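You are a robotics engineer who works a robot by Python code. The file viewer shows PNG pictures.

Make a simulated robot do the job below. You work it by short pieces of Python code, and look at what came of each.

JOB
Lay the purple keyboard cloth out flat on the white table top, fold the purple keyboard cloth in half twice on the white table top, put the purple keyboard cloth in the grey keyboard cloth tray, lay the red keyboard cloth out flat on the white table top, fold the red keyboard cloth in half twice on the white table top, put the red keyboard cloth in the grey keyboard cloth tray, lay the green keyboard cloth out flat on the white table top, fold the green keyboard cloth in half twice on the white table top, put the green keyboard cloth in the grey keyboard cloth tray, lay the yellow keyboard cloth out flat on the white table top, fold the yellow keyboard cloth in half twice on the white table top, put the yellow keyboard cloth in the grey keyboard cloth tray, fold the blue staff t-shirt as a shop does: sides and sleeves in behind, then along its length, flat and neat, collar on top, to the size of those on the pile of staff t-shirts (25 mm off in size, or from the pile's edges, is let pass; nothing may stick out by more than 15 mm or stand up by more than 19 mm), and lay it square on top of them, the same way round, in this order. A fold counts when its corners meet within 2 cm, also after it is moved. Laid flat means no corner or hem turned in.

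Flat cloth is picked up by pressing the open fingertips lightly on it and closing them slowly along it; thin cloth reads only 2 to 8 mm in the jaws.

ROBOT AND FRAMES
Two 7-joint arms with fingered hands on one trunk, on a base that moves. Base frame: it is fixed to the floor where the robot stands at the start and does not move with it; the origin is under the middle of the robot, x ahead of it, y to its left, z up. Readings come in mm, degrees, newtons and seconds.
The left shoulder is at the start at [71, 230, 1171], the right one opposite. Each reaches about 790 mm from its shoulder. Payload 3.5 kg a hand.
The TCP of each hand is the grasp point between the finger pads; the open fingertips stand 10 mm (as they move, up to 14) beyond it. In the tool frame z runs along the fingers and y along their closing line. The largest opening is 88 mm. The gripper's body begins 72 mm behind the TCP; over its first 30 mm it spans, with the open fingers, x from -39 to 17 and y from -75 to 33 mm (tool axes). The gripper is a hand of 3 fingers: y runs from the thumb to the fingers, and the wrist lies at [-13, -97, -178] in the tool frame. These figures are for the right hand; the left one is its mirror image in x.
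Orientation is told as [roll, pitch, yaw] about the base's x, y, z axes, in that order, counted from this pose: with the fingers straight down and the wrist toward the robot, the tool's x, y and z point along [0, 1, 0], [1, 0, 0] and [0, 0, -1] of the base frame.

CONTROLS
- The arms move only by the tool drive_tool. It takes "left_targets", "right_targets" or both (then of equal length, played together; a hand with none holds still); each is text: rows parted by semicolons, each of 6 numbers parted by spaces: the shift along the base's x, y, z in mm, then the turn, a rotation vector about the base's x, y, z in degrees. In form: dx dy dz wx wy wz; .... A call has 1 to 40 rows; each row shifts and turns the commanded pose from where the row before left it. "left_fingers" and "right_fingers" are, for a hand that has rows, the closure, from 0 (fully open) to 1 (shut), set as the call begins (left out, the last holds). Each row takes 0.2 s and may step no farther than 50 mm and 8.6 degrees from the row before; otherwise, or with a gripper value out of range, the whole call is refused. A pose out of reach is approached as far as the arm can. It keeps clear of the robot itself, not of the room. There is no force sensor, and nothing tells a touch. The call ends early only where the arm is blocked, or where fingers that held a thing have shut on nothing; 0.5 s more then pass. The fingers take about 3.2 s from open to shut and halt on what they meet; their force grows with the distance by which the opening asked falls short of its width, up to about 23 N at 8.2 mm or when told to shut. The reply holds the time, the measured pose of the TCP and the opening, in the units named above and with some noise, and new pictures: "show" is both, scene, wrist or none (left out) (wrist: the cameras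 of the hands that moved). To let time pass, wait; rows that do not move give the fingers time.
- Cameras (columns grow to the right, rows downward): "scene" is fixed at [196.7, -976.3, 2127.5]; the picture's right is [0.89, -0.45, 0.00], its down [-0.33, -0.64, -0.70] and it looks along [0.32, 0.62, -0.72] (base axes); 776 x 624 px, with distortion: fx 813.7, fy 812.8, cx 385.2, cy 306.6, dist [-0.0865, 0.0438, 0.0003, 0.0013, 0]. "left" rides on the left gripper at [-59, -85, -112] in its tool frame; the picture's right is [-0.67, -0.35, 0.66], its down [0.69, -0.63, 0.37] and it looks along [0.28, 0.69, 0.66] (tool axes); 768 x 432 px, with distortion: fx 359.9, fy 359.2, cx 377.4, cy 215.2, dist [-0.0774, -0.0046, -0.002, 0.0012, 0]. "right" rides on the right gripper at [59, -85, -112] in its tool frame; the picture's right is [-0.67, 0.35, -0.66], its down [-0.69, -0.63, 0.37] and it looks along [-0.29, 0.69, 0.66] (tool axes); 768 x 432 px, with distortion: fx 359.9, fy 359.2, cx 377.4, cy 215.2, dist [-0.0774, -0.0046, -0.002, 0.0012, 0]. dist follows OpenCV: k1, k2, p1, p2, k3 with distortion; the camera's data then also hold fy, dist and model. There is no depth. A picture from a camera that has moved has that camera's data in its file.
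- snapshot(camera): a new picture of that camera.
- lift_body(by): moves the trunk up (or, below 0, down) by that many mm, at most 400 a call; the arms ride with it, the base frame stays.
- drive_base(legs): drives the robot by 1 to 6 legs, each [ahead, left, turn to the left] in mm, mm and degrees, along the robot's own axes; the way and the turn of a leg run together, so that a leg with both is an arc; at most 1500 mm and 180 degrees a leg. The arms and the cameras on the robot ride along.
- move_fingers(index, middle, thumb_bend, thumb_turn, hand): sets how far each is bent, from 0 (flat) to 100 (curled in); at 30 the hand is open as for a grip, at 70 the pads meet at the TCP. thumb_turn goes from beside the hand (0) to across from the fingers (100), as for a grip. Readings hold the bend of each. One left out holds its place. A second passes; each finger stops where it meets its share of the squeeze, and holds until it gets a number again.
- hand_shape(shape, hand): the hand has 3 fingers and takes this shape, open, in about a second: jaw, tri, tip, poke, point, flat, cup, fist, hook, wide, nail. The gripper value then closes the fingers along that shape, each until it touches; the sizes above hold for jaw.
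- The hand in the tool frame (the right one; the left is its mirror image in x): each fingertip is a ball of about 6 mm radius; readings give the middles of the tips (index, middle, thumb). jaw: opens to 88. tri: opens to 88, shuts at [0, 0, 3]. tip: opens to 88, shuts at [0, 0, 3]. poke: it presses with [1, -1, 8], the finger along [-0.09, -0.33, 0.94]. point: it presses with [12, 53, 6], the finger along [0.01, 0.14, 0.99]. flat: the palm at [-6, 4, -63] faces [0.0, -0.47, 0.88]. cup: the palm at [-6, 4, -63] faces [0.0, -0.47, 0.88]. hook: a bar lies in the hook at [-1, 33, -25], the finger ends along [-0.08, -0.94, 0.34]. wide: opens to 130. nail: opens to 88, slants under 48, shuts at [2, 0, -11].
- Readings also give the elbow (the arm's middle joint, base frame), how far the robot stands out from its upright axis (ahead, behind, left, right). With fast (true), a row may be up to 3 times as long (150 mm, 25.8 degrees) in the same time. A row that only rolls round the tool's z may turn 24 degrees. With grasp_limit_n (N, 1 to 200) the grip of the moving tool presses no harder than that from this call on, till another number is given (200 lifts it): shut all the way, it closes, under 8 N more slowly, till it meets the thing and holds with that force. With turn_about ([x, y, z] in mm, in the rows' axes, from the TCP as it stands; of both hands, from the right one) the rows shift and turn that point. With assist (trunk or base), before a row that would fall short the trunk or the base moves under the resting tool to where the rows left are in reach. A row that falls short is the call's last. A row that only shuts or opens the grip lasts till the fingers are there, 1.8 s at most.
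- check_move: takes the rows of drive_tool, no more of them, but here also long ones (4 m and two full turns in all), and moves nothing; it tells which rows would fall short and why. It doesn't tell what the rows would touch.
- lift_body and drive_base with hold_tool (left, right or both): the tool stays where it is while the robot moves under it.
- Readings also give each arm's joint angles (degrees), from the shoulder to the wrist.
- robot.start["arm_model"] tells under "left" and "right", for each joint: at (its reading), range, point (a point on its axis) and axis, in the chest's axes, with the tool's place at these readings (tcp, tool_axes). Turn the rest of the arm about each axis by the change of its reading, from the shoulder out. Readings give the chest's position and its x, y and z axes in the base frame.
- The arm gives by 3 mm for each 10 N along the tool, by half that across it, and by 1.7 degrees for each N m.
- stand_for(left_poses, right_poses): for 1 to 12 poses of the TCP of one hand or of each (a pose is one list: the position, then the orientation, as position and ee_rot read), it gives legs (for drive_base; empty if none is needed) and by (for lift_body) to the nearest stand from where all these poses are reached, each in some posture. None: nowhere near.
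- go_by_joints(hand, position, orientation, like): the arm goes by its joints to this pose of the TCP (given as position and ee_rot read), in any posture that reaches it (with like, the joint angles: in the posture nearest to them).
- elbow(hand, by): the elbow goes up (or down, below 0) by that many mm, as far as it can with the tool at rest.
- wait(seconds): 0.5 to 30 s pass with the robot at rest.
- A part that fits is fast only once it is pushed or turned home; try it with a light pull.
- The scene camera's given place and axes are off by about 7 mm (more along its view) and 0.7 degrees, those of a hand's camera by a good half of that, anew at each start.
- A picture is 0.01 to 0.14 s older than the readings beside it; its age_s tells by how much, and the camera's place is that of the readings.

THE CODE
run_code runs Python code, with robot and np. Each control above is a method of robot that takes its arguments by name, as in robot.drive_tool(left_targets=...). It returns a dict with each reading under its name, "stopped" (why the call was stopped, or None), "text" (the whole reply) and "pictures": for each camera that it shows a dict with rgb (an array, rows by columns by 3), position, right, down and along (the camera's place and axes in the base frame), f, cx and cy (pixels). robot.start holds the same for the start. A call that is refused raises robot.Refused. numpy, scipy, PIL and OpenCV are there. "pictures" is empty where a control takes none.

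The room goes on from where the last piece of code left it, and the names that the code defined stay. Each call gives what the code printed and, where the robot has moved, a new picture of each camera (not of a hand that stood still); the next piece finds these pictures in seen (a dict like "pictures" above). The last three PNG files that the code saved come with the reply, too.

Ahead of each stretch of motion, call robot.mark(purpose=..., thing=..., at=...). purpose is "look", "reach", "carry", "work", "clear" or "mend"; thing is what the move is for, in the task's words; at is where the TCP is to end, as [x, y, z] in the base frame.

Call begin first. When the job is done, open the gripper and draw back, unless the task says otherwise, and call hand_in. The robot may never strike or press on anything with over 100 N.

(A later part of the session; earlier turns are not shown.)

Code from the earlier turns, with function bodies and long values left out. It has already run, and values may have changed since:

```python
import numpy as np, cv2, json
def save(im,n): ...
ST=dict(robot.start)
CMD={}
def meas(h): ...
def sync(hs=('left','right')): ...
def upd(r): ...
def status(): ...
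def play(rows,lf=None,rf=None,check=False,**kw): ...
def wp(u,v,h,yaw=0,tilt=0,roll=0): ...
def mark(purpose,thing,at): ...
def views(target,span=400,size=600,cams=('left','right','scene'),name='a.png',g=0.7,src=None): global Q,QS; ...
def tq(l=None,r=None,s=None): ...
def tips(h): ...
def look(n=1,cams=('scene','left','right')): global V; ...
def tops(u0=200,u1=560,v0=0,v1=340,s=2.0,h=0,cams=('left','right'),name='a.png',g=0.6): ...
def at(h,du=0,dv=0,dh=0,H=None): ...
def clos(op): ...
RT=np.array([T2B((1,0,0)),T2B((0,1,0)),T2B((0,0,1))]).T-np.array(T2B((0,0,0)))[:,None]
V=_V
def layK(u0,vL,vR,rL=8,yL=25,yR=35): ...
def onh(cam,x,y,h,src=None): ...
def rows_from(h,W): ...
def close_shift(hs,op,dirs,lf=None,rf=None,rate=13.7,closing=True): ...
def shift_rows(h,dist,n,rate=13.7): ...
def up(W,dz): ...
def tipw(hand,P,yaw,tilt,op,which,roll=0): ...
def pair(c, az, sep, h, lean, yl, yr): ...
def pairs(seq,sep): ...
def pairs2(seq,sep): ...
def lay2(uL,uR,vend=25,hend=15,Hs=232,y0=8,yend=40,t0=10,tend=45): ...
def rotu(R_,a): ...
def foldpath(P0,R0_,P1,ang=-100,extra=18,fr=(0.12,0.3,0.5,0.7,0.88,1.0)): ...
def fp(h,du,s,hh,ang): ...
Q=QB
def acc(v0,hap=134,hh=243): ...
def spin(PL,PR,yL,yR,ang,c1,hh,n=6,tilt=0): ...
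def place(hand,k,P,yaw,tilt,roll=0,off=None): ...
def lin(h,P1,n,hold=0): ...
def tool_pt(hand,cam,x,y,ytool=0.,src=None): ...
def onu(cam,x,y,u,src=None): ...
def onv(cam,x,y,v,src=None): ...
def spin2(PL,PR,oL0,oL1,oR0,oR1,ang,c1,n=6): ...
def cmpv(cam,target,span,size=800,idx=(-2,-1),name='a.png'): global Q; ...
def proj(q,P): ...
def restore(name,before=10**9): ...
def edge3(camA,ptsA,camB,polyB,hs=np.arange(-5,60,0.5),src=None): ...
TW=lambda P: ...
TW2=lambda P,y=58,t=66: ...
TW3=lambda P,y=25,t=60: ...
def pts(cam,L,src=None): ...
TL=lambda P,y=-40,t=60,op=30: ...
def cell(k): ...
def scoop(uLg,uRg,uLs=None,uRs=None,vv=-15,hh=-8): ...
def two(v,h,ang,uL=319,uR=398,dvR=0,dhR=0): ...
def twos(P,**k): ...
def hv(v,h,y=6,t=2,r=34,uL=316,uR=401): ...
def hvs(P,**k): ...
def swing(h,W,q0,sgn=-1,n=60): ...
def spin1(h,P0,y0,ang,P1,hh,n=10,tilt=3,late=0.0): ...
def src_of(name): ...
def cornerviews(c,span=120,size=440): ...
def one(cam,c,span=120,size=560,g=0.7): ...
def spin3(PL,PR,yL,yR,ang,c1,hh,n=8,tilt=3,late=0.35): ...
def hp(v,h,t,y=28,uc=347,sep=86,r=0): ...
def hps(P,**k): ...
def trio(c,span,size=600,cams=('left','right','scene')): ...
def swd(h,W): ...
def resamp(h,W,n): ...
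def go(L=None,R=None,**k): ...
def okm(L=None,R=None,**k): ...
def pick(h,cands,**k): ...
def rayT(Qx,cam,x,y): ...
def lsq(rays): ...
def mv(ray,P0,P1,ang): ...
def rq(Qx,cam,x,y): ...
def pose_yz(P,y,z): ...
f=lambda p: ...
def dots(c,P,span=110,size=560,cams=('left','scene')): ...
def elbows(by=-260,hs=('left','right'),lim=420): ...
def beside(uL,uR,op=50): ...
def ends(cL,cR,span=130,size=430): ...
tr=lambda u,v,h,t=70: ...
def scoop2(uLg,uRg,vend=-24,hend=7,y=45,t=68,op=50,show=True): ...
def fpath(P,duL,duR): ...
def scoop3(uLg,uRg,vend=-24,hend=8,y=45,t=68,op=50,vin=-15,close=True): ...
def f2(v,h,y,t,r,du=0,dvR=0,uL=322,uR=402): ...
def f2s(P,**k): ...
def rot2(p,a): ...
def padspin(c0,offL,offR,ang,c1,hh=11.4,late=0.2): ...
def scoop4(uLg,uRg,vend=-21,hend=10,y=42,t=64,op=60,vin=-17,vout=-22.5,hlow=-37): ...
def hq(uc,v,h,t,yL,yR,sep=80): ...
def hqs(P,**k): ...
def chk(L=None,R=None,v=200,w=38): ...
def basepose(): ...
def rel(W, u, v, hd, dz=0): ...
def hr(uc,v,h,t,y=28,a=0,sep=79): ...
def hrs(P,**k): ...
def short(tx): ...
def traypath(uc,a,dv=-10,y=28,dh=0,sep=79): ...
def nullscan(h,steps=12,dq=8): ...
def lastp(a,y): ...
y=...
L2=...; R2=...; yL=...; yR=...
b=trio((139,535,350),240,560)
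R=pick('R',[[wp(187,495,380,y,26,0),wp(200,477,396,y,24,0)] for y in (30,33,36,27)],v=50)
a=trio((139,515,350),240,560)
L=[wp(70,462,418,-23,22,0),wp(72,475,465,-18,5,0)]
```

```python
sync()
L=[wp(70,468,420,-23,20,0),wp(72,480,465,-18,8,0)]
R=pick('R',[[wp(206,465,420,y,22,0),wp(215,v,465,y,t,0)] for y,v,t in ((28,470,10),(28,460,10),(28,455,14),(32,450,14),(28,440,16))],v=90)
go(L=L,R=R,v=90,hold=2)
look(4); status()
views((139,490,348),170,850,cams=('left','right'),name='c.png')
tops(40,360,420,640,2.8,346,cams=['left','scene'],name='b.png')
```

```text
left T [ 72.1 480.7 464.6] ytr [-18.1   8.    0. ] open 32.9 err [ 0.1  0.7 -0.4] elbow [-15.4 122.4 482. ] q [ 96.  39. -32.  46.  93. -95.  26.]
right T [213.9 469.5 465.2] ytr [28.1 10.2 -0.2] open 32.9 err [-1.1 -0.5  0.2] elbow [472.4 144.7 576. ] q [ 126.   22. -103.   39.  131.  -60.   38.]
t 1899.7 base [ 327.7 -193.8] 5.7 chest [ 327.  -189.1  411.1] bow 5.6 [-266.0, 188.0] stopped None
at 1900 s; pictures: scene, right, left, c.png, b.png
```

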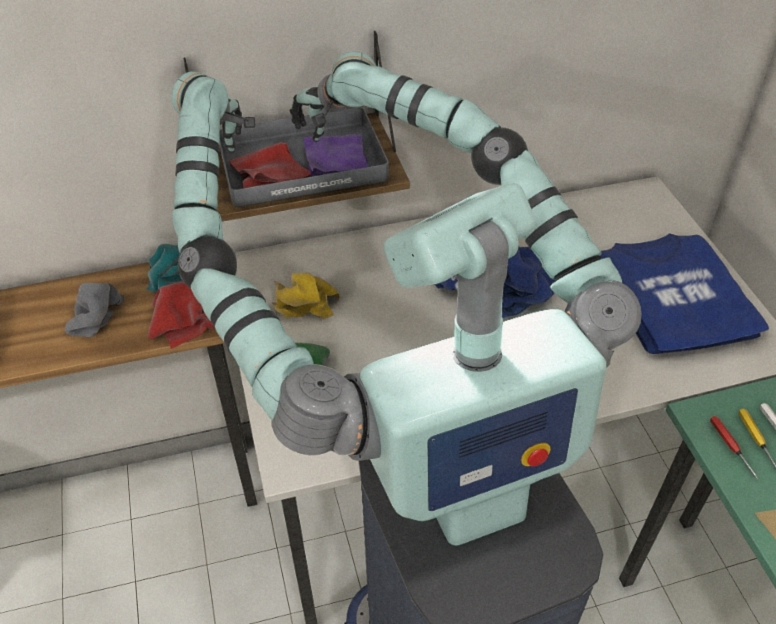

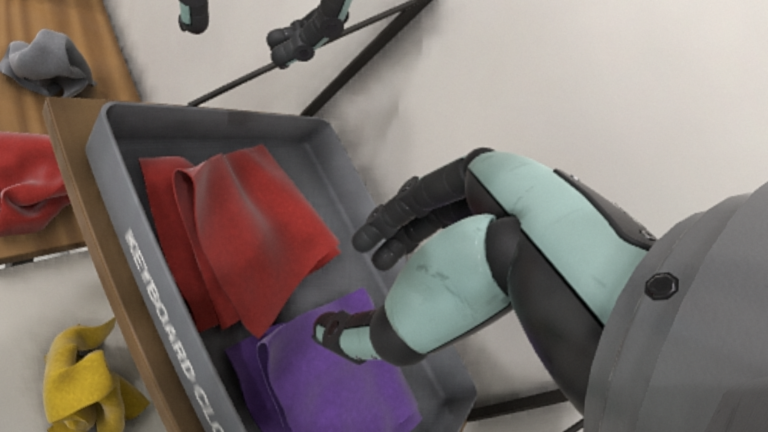

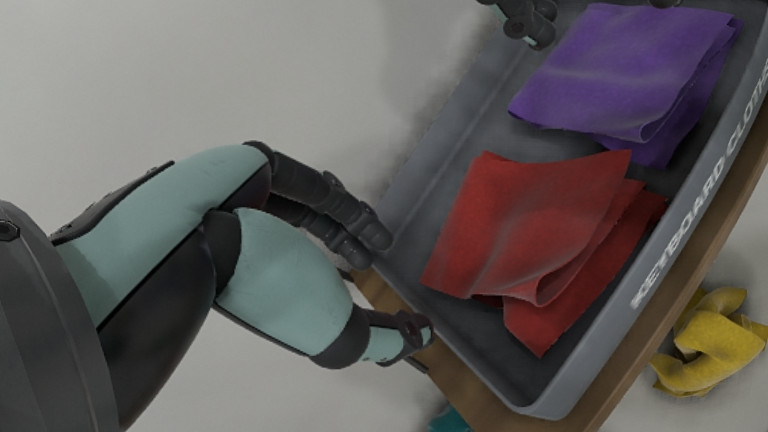

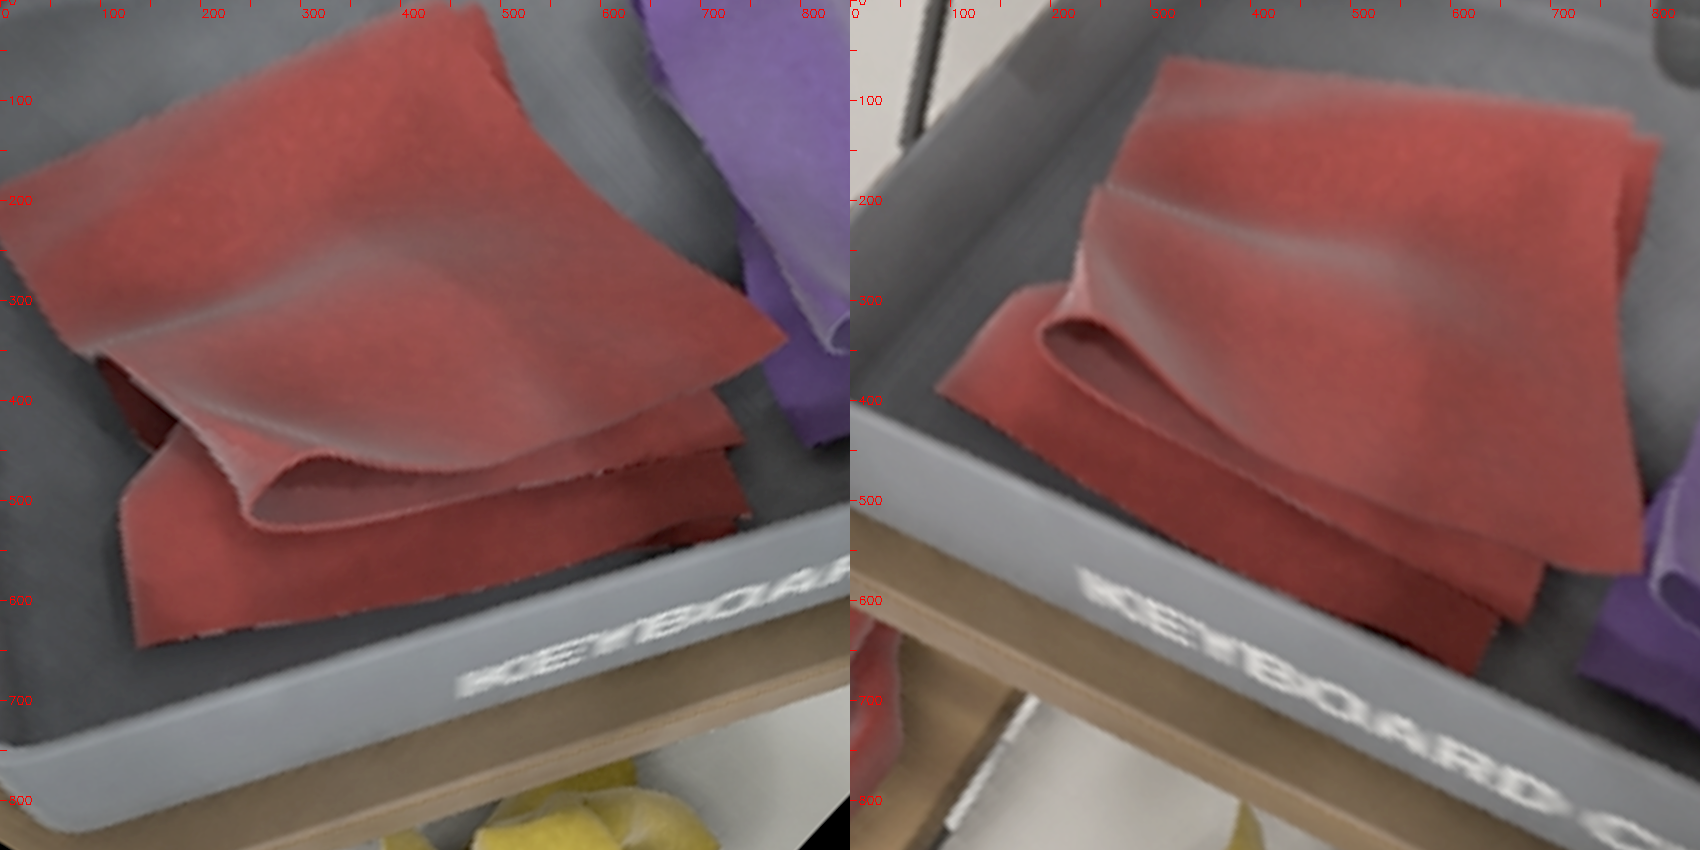

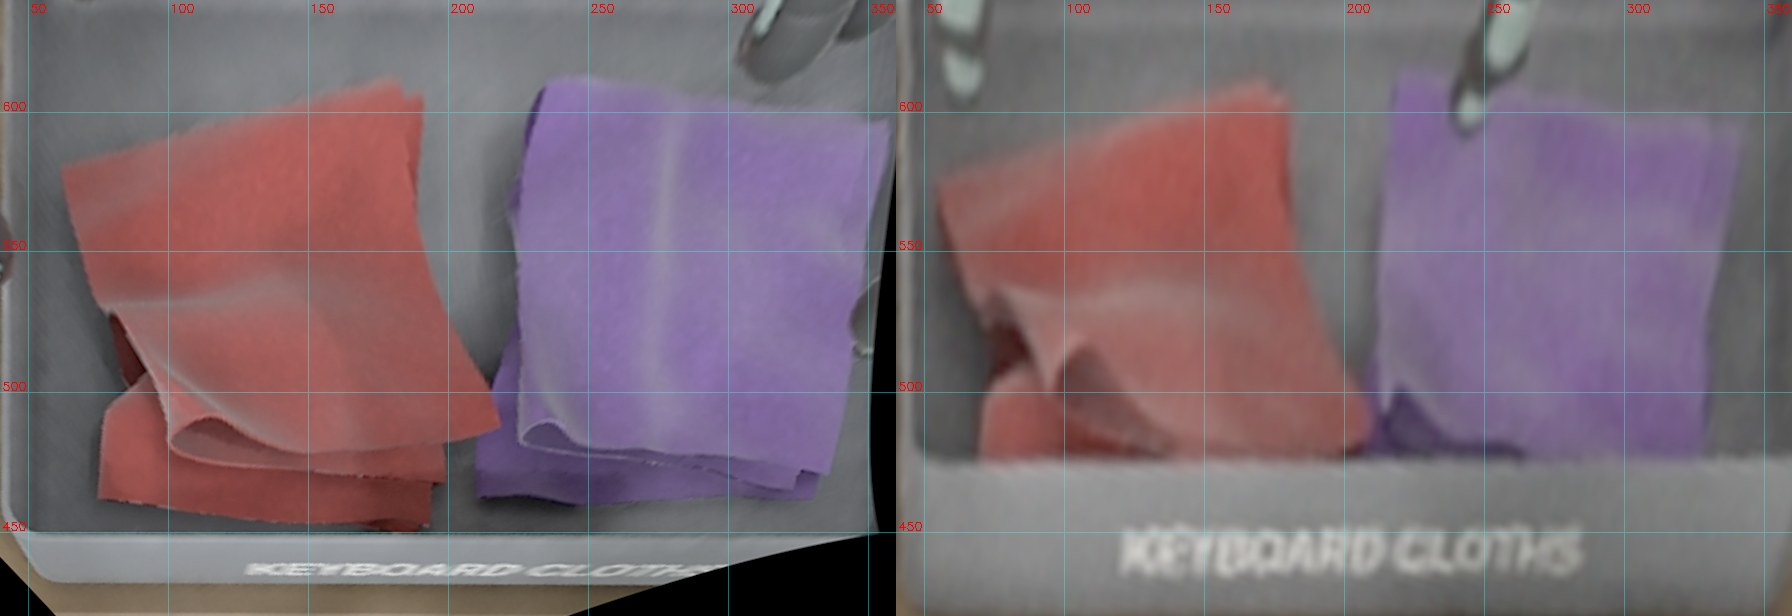

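```python
for n,l,r_ in [('botcrease',(137,647),(88,390)),('topcrease',(245,515),(190,335)),('L4',(788,340),(795,570)),('L3',(745,442),(678,622)),('L2',(750,517),(625,677)),('hump',(97,357),(247,188)),('farR',(478,5),(780,115))]:
    print(n,tq(l=l,r=r_))
```

```text
botcrease (array([ 75.4, 462.8, 350.2]), [2.3, 2.3])
topcrease (array([ 99.9, 469.3, 374.2]), [1.8, 1.8])
L4 (array([214.8, 485. , 354.4]), [2.0, 2.0])
L3 (array([199.4, 469.5, 347.1]), [2.3, 2.3])
L2 (array([194.6, 455.9, 344. ]), [3.0, 3.0])
hump (array([ 80.8, 518.1, 361.6]), [1.4, 1.4])
farR (array([178. , 573.3, 377.3]), [1.7, 1.7])
at 1900 s; pictures: none, as the robot has not moved
```

```python
for n in ['edge3','tipw','dots','spin3','lin','play']: print(src_of(n))
VR=dict(V)
views((135,520,352),200,850,cams=('left','right'),name='c.png',g=0.55)
```

```text
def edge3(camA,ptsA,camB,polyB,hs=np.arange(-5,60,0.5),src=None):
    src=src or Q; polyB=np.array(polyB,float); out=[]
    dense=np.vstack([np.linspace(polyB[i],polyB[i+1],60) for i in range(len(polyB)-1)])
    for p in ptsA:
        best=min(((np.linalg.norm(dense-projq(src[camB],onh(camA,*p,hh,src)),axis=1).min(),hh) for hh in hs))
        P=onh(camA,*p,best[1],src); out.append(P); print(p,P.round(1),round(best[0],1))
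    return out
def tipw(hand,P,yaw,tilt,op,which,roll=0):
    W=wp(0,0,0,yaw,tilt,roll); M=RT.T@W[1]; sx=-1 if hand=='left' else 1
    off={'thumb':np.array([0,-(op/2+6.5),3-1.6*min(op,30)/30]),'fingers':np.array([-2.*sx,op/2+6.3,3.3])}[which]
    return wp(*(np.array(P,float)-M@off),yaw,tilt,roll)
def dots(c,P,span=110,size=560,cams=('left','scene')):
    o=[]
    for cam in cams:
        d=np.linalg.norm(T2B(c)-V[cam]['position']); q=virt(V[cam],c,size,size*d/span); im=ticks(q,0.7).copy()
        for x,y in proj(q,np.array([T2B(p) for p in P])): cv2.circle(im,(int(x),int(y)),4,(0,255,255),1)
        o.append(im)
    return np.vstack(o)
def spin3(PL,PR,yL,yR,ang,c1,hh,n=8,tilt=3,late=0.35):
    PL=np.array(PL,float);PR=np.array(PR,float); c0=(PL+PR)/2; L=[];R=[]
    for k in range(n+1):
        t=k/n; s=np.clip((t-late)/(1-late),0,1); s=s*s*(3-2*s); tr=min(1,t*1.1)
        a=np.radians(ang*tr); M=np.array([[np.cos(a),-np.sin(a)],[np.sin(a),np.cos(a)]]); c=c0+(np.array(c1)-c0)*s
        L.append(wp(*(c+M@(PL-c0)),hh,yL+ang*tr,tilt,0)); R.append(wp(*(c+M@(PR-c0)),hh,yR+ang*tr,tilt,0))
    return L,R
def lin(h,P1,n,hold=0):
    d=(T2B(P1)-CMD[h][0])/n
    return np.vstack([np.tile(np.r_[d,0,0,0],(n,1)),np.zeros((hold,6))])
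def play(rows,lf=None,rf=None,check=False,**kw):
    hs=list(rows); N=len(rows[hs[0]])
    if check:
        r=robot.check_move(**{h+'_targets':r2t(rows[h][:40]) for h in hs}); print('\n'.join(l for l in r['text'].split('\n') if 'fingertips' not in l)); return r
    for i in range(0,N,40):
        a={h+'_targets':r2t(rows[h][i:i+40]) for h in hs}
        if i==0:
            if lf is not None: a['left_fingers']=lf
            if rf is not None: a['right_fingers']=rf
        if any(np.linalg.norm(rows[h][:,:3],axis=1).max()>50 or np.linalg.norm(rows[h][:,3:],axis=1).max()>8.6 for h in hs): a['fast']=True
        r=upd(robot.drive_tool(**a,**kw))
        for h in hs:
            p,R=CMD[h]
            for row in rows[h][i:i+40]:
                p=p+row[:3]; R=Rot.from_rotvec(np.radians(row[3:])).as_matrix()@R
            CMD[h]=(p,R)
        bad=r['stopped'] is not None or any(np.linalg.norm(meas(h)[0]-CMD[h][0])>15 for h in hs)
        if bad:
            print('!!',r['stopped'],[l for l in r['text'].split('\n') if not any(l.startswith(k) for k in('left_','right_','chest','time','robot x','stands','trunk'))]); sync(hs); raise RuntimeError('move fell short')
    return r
at 1900 s; pictures: c.png
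```

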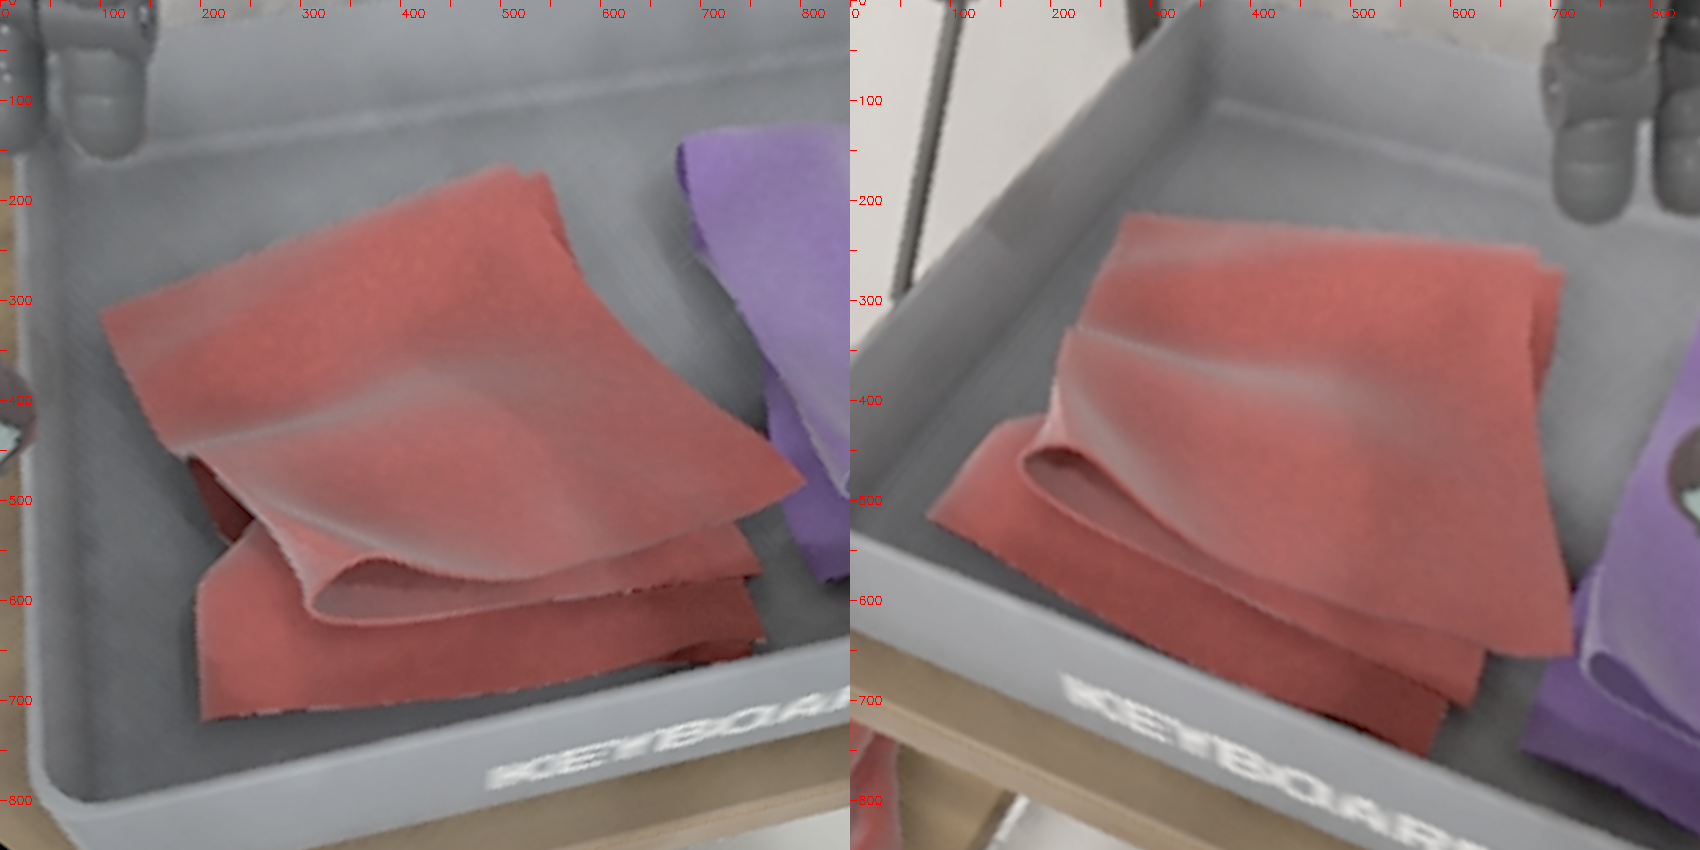

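```python
HS=np.arange(332,400,0.5)
print('L4 right edge'); edge3('left',[(510,167),(545,215),(575,270),(600,300),(660,360),(730,420),(803,483)],'right',[(687,250),(683,300),(684,400),(700,500),(715,590),(723,655)],HS)
print('left edge top'); edge3('left',[(102,315),(135,385),(168,450),(190,457),(240,505),(280,555),(305,600)],'right',[(277,215),(250,275),(228,326),(218,330),(205,395),(195,430),(172,462)],HS)
print('left edge bottom'); edge3('left',[(203,718),(198,650),(200,585),(240,535)],'right',[(78,516),(110,470),(150,425),(190,415)],HS)
for n,l,r_ in [('farL',(102,315),(277,215)),('farR4',(510,167),(687,250)),('farR3',(545,176),(713,270)),('floor back-left',(85,165),(365,105)),('purple bot crease',(820,580),(672,748))]:
    print(n,tq(l=l,r=r_))
```

```text
L4 right edge
(510, 167) [175.9 592.8 361.5] 0.5
(545, 215) [180.6 575.1 359. ] 0.7
(575, 270) [186.  562.7 349.5] 0.4
(600, 300) [189.8 552.6 347.5] 0.7
(660, 360) [199.2 531.8 344.5] 0.4
(730, 420) [208.7 509.1 345.5] 0.5
(803, 483) [214.6 484.2 352. ] 16.0
left edge top
(102, 315) [ 62.5 577.8 347. ] 0.4
(135, 385) [ 69.1 550.9 348.5] 0.5
(168, 450) [ 75.6 525.5 353.5] 0.3
(190, 457) [ 80.8 517.5 360. ] 0.5
(240, 505) [ 90.1 499.  365. ] 0.4
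(280, 555) [ 96.4 482.6 369. ] 0.6
(305, 600) [ 99.5 469.3 373. ] 12.9
left edge bottom
(203, 718) [ 75.5 460.6 350. ] 19.6
(198, 650) [ 76.6 473.5 354. ] 0.5
(200, 585) [ 79.  486.6 357. ] 0.5
(240, 535) [ 89.  493.6 362. ] 2.2
farL (array([ 62.6, 578.3, 347.5]), [0.7, 0.7])
farR4 (array([175.8, 592.6, 362.6]), [0.7, 0.7])
farR3 (array([183.9, 587. , 362.9]), [0.9, 0.9])
floor back-left (array([ 61.7, 637.6, 348. ]), [0.3, 0.3])
purple bot crease (array([211. , 464.8, 346.8]), [2.0, 2.0])
at 1900 s; pictures: none, as the robot has not moved
```

```python
for n,P,h in [('L2 edge',[(400,703),(500,688),(600,672),(700,652),(765,640)],343),('L3 edge',[(500,608),(600,594),(700,580),(762,574)],348),('L4 edge',[(500,580),(600,563),(700,525),(803,483)],352)]:
    print(n,[onh('left',*p,h,Q).round() for p in P])
mark('mend','red keyboard cloth',(175,483,348))
sync()
W=tipw('left',(163,460,360),-27,4,40,'thumb')
R=pick('R',[[wp(250,470,470,30,10,0),wp(295,480,450,y,t,0)] for y,t in ((35,8),(40,10),(30,12),(40,18))],v=110)
go(L=[wp(110,485,450,-22,6,0),up(W,40),W],R=R,lf=clos(40),v=110)
look(3); status(); print(tips('left'))
views((175,478,348),130,850,cams=('left','right'),name='c.png',g=0.55)
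```

```text
L2 edge [array([115., 458., 343.]), array([136., 456., 343.]), array([157., 455., 343.]), array([180., 454., 343.]), array([194., 454., 343.])]
L3 edge [array([140., 472., 348.]), array([162., 470., 348.]), array([184., 468., 348.]), array([198., 466., 348.])]
L4 edge [array([141., 476., 352.]), array([163., 475., 352.]), array([188., 479., 352.]), array([215., 484., 352.])]
left T [175.1 483.5 363.3] ytr [-26.8   4.    0.3] open 38.6 err [0.2 0.1 0.1] elbow [ 22.2 138.5 426. ] q [ 89.  29. -35.  51.  88. -88.  25.]
right T [297.  480.4 449.4] ytr [34.8  8.   0.3] open 32.9 err [ 2.   0.4 -0.6] elbow [550.5 156.9 575. ] q [ 122.   36. -100.   51.  133.  -58.   25.]
t 1902.4 base [ 327.7 -193.8] 5.7 chest [ 328.2 -188.9  411.3] bow 5.6 [-266.0, 188.0] stopped None
[[192.  504.8 362.1]
 [179.1 511.1 361.8]
 [163.5 460.1 358.1]]
at 1902 s; pictures: scene, right, left, c.png
```

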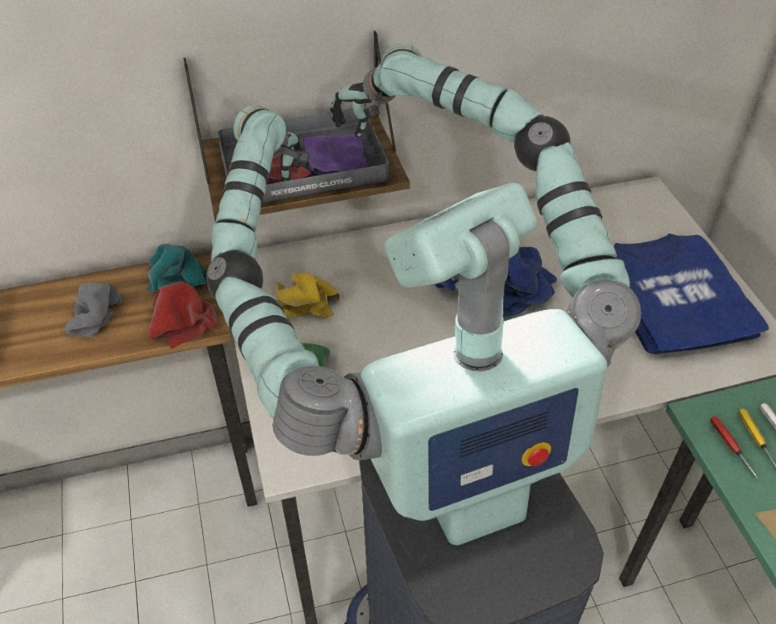

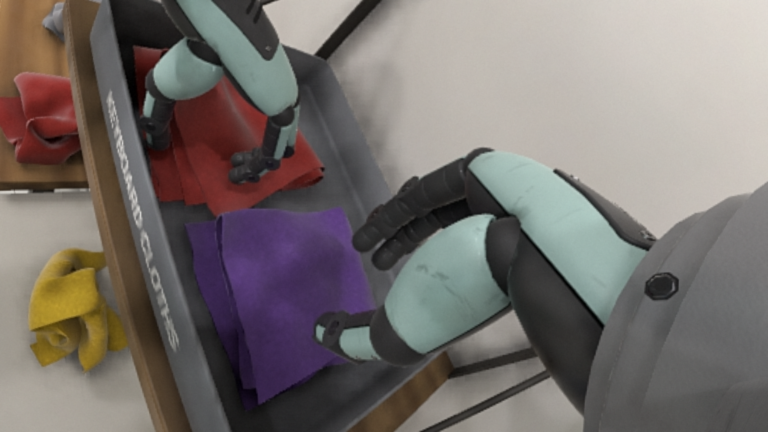

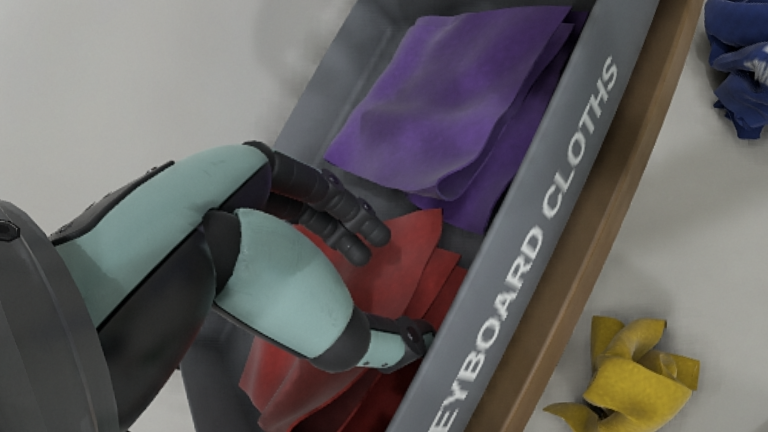

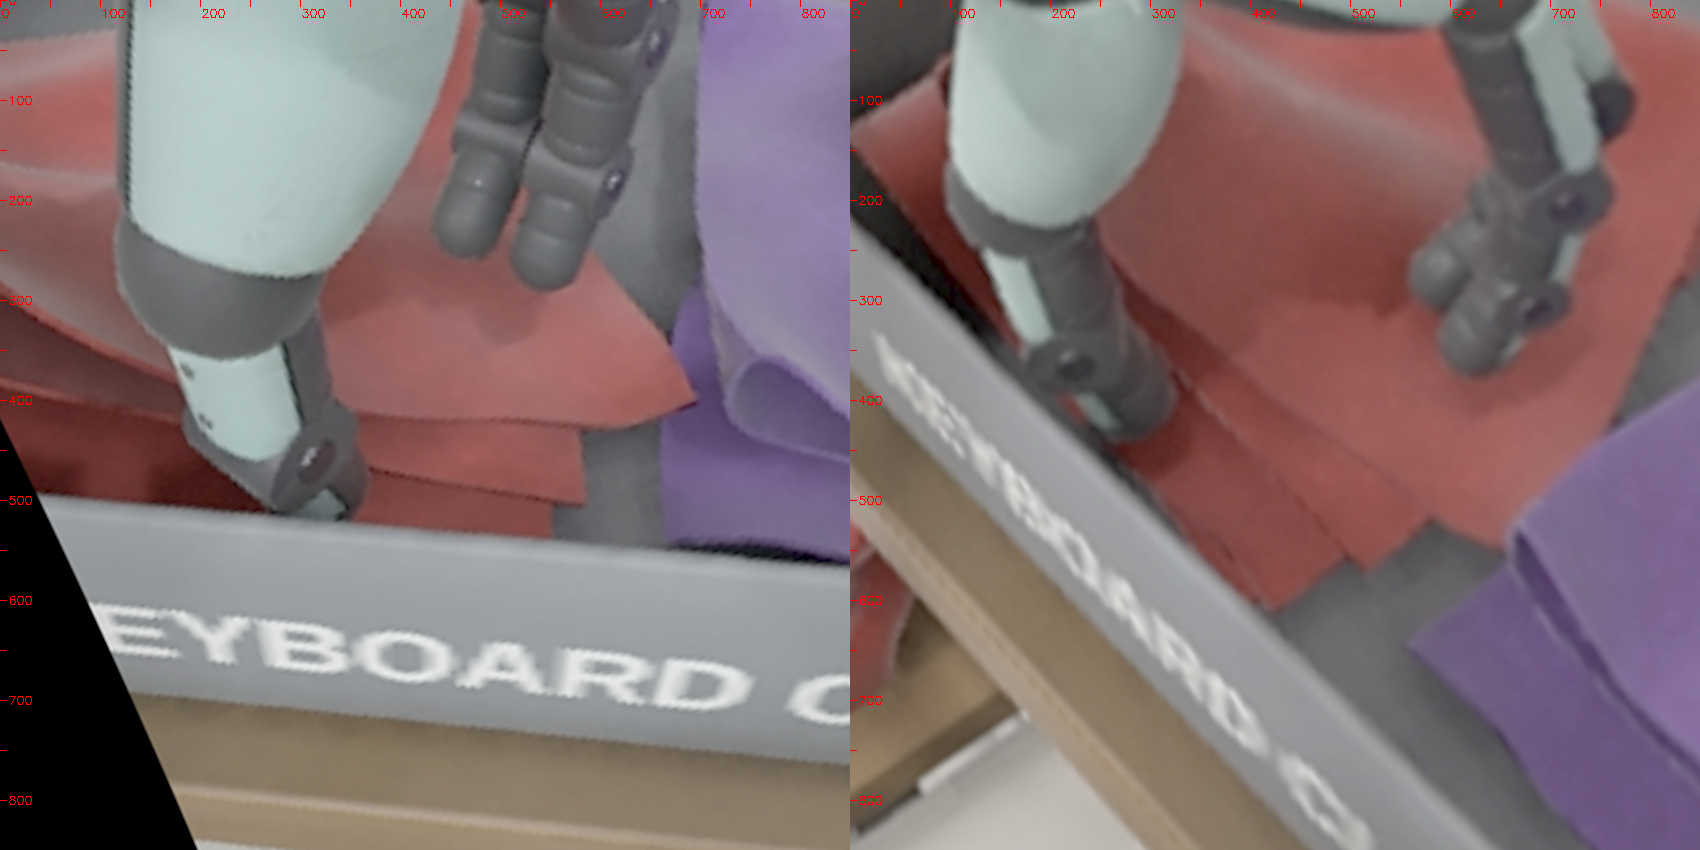

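```python
print(tq(l=(586,503),r=(517,572)),tq(l=(667,542),r=(558,648)))
print(src_of('close_shift'))
for z in (352,349.5,347.5,346):
    go(L=tipw('left',(163.5,459.5,z+1.9),-27,1.3,40,'thumb'),v=20,hold=1)
    e=np.mean([(upd(robot.wait(seconds=0.5)) and (meas('left')[0]-CMD['left'][0])@RT) for i in range(1)],0)
    print(z,e.round(1),tips('left')[:,2],ST['left_bend'])
    if e[2]>0.9: break
look(3); views((175,478,345),130,850,cams=('left','right'),name='c.png',g=0.55)
```

```text
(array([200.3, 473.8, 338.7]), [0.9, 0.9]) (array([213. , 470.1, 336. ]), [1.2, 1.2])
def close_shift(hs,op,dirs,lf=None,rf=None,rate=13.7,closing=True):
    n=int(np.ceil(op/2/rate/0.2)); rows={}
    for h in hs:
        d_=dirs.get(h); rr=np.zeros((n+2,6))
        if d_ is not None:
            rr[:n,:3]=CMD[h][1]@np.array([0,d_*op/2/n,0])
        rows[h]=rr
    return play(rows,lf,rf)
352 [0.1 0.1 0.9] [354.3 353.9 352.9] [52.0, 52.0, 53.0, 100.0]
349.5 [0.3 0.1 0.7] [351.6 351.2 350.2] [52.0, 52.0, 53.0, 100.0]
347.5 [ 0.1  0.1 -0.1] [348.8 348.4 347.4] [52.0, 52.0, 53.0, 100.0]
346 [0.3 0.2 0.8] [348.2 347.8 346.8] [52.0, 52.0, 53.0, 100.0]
at 1907 s; pictures: scene, left, c.png
```

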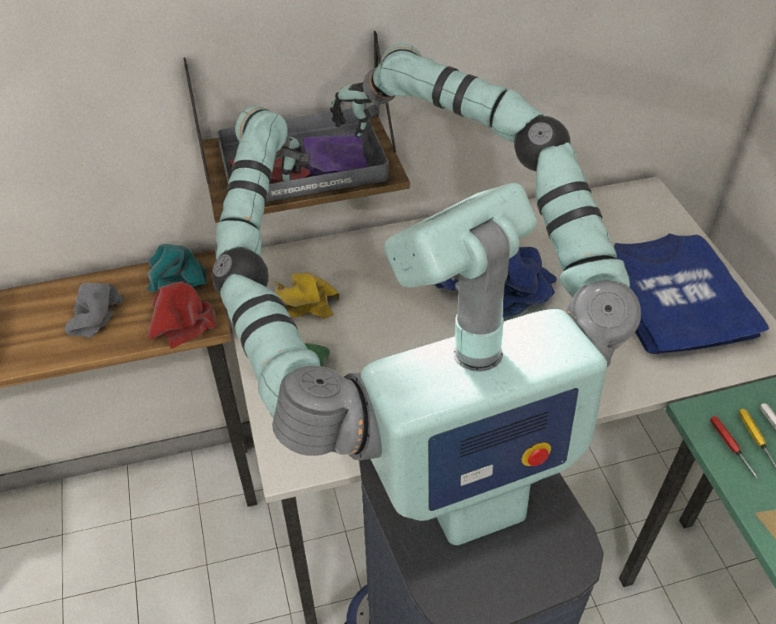

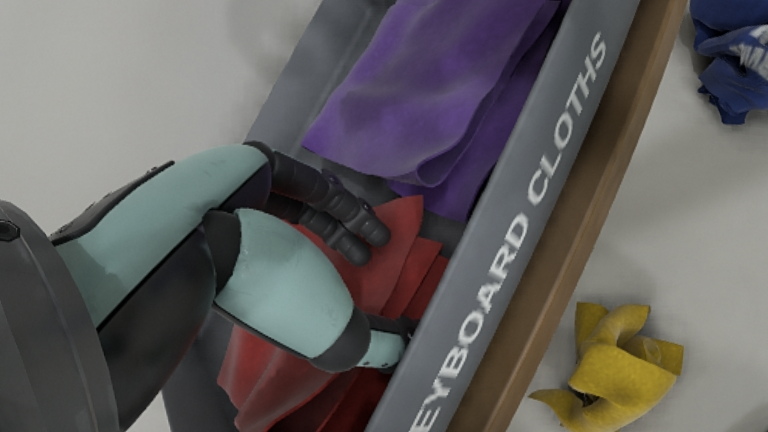

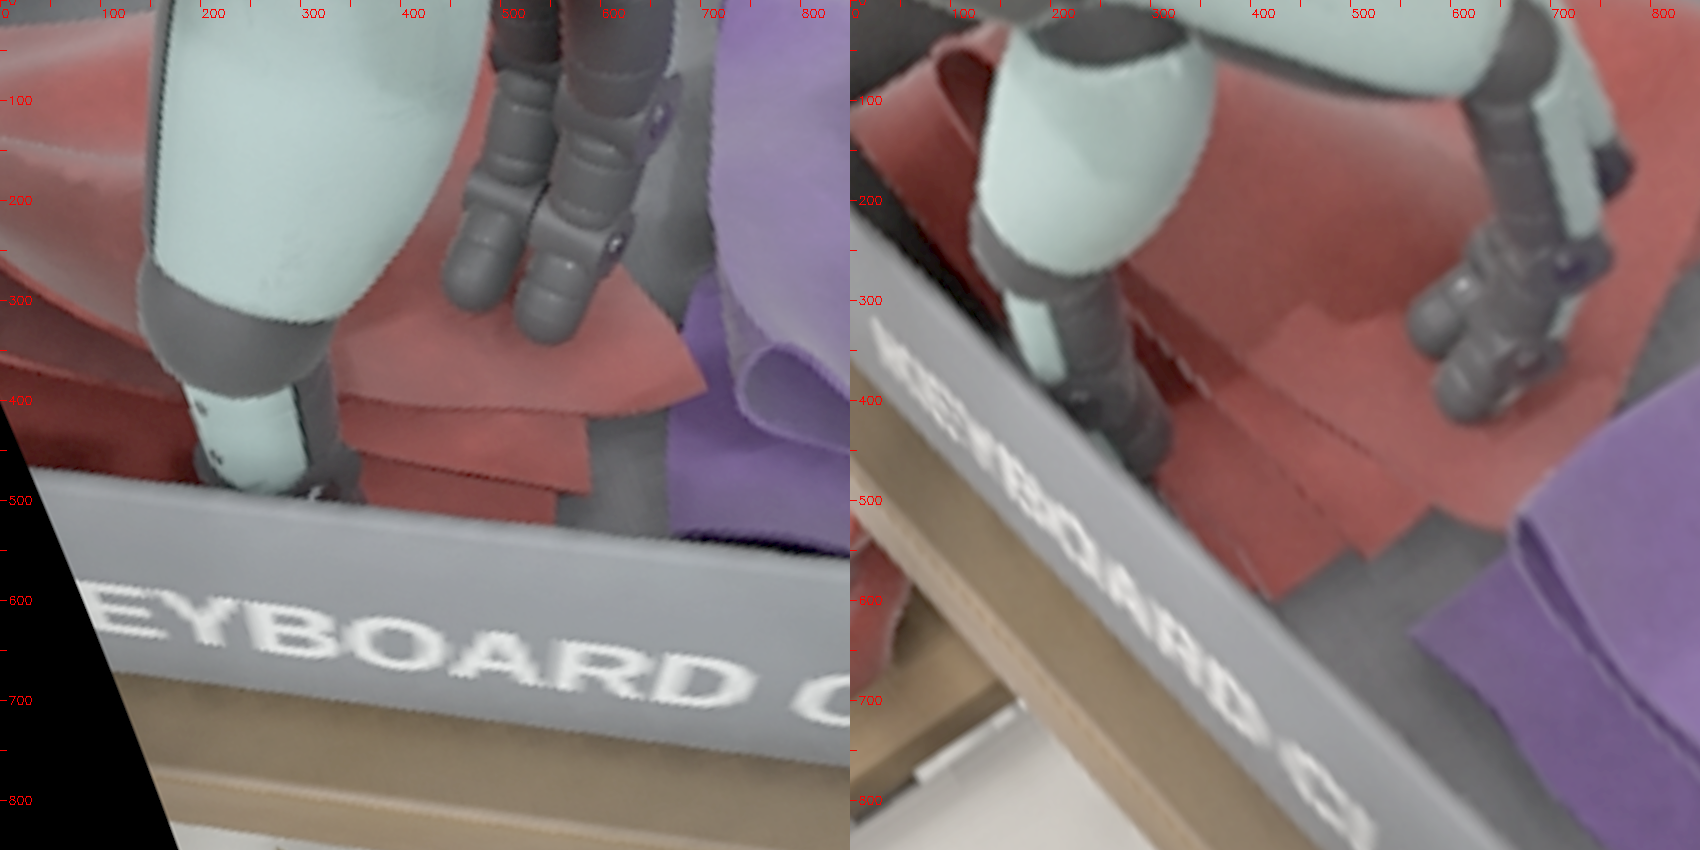

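```python
def errz(h,n=4):
    o=[]
    for i in range(n):
        r=robot.check_move(**{h+'_targets':'0 0 0 0 0 0'})
        if h+'_position' in r: o.append((np.array(r[h+'_position'])-CMD[h][0])@RT)
        else: o.append((meas(h)[0]-CMD[h][0])@RT)
    return np.mean(o,0)
print(errz('left'))
for z in (344,342.5,341,339.5):
    go(L=tipw('left',(163.5,460.5,z+1.9),-27,1.3,40,'thumb'),v=20,hold=2)
    e=errz('left')
    print(z,e.round(1),tips('left')[:,2],ST['left_bend'])
    if e[2]>1.3: break
look(3); views((175,478,340),130,850,cams=('left','right'),name='c.png',g=0.55)
```

```text
[0.3 0.2 0.8]
344 [0.1 0.2 0.7] [346.2 345.7 344.6] [52.0, 52.0, 53.0, 100.0]
342.5 [0.2 0.1 1.1] [345.  344.7 343.5] [52.0, 52.0, 53.0, 100.0]
341 [-0.3 -0.3  2.2] [344.7 344.3 343.3] [52.0, 52.0, 53.0, 100.0]
at 1910 s; pictures: scene, left, c.png
```

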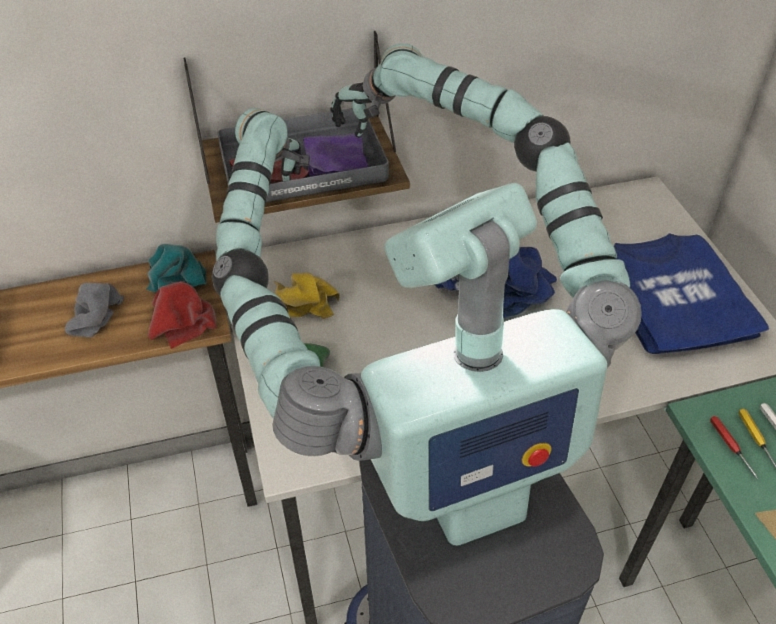

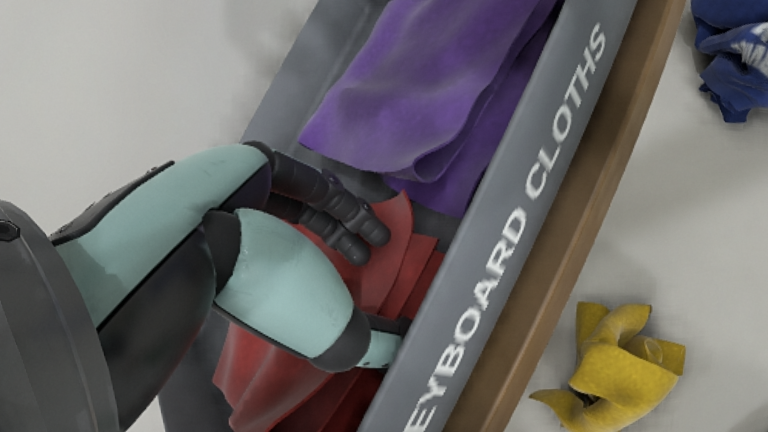

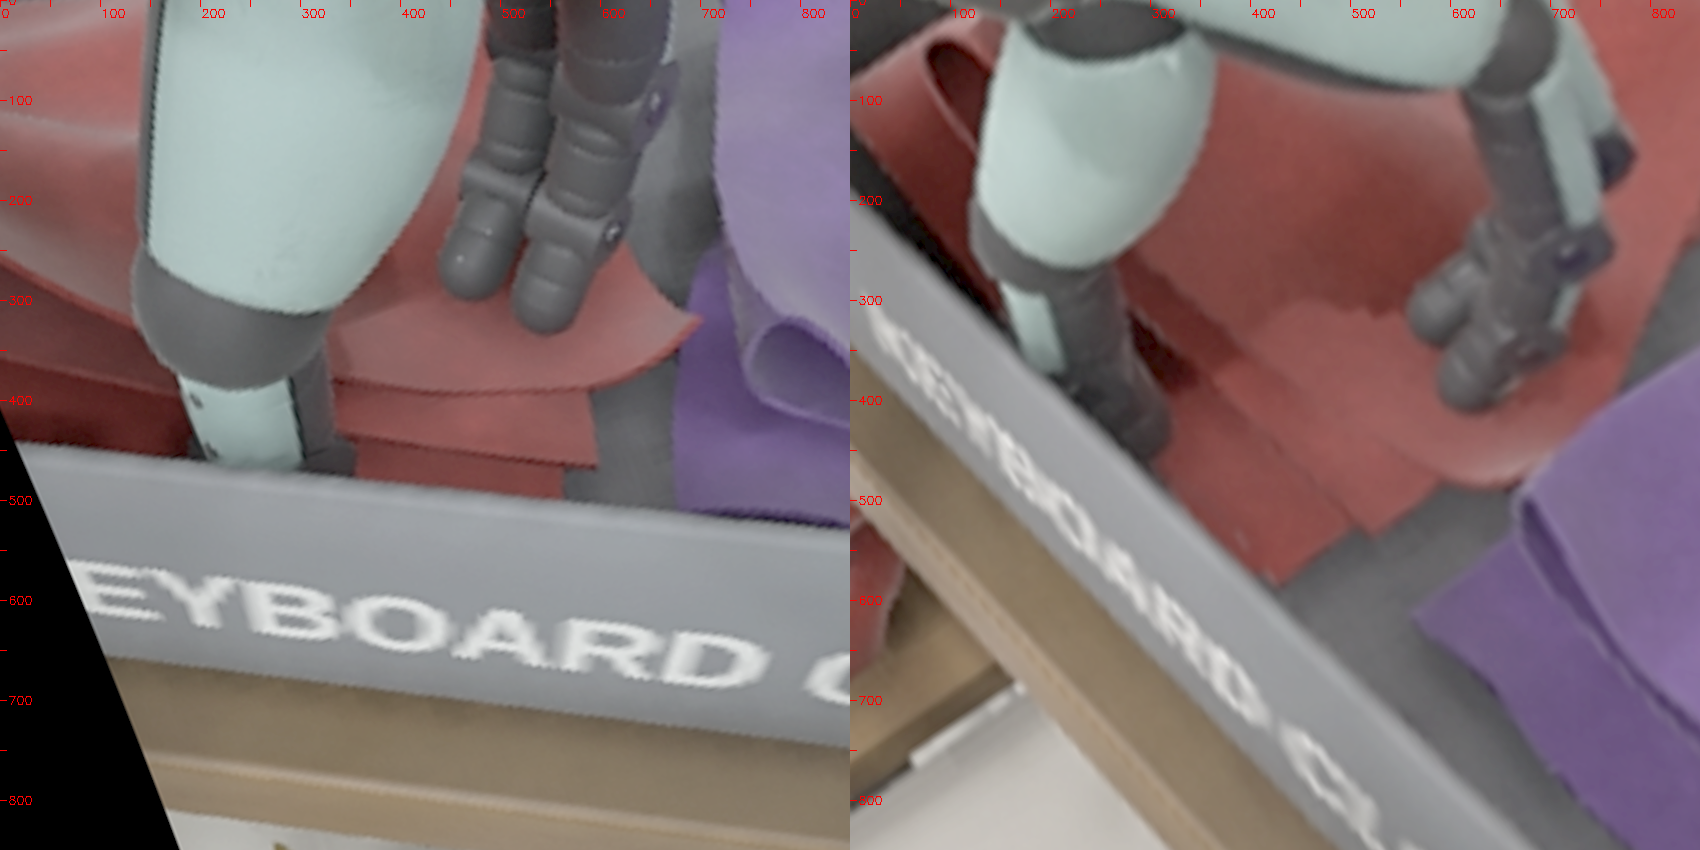

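```python
def sweep(h,op0,op1,dz=0,rate=13.7,who=-1):
    d=(op0-op1)/2; n=max(1,int(round(d/rate/0.2))); rr=np.zeros((n+2,6))
    rr[:n,:3]=(CMD[h][1]@np.array([0,who*d,0])+np.array([0,0,dz]))/n
    return play({h:rr},**{('lf' if h=='left' else 'rf'):clos(op1)})
sweep('left',40,28,0.5); look(2); print(tips('left'),errz('left'))
a=np.hstack([one(c,(175,478,340),130,700,0.55)[100:620] for c in ('left','right')])
sweep('left',28,17,0); look(2); print(tips('left'),errz('left'))
b=np.hstack([one(c,(175,478,340),130,700,0.55)[100:620] for c in ('left','right')])
save(np.vstack([a,b]),'a.png')
```

```text
[[181.5 484.1 345.1]
 [171.8 495.5 344.1]
 [171.1 472.7 346.5]] [-0.2 -0.8  0.8]
[[181.  483.8 344.1]
 [169.6 491.7 343.3]
 [164.5 461.7 344.3]] [0.3 0.4 2.6]
at 1913 s; pictures: scene, left, a.png
```

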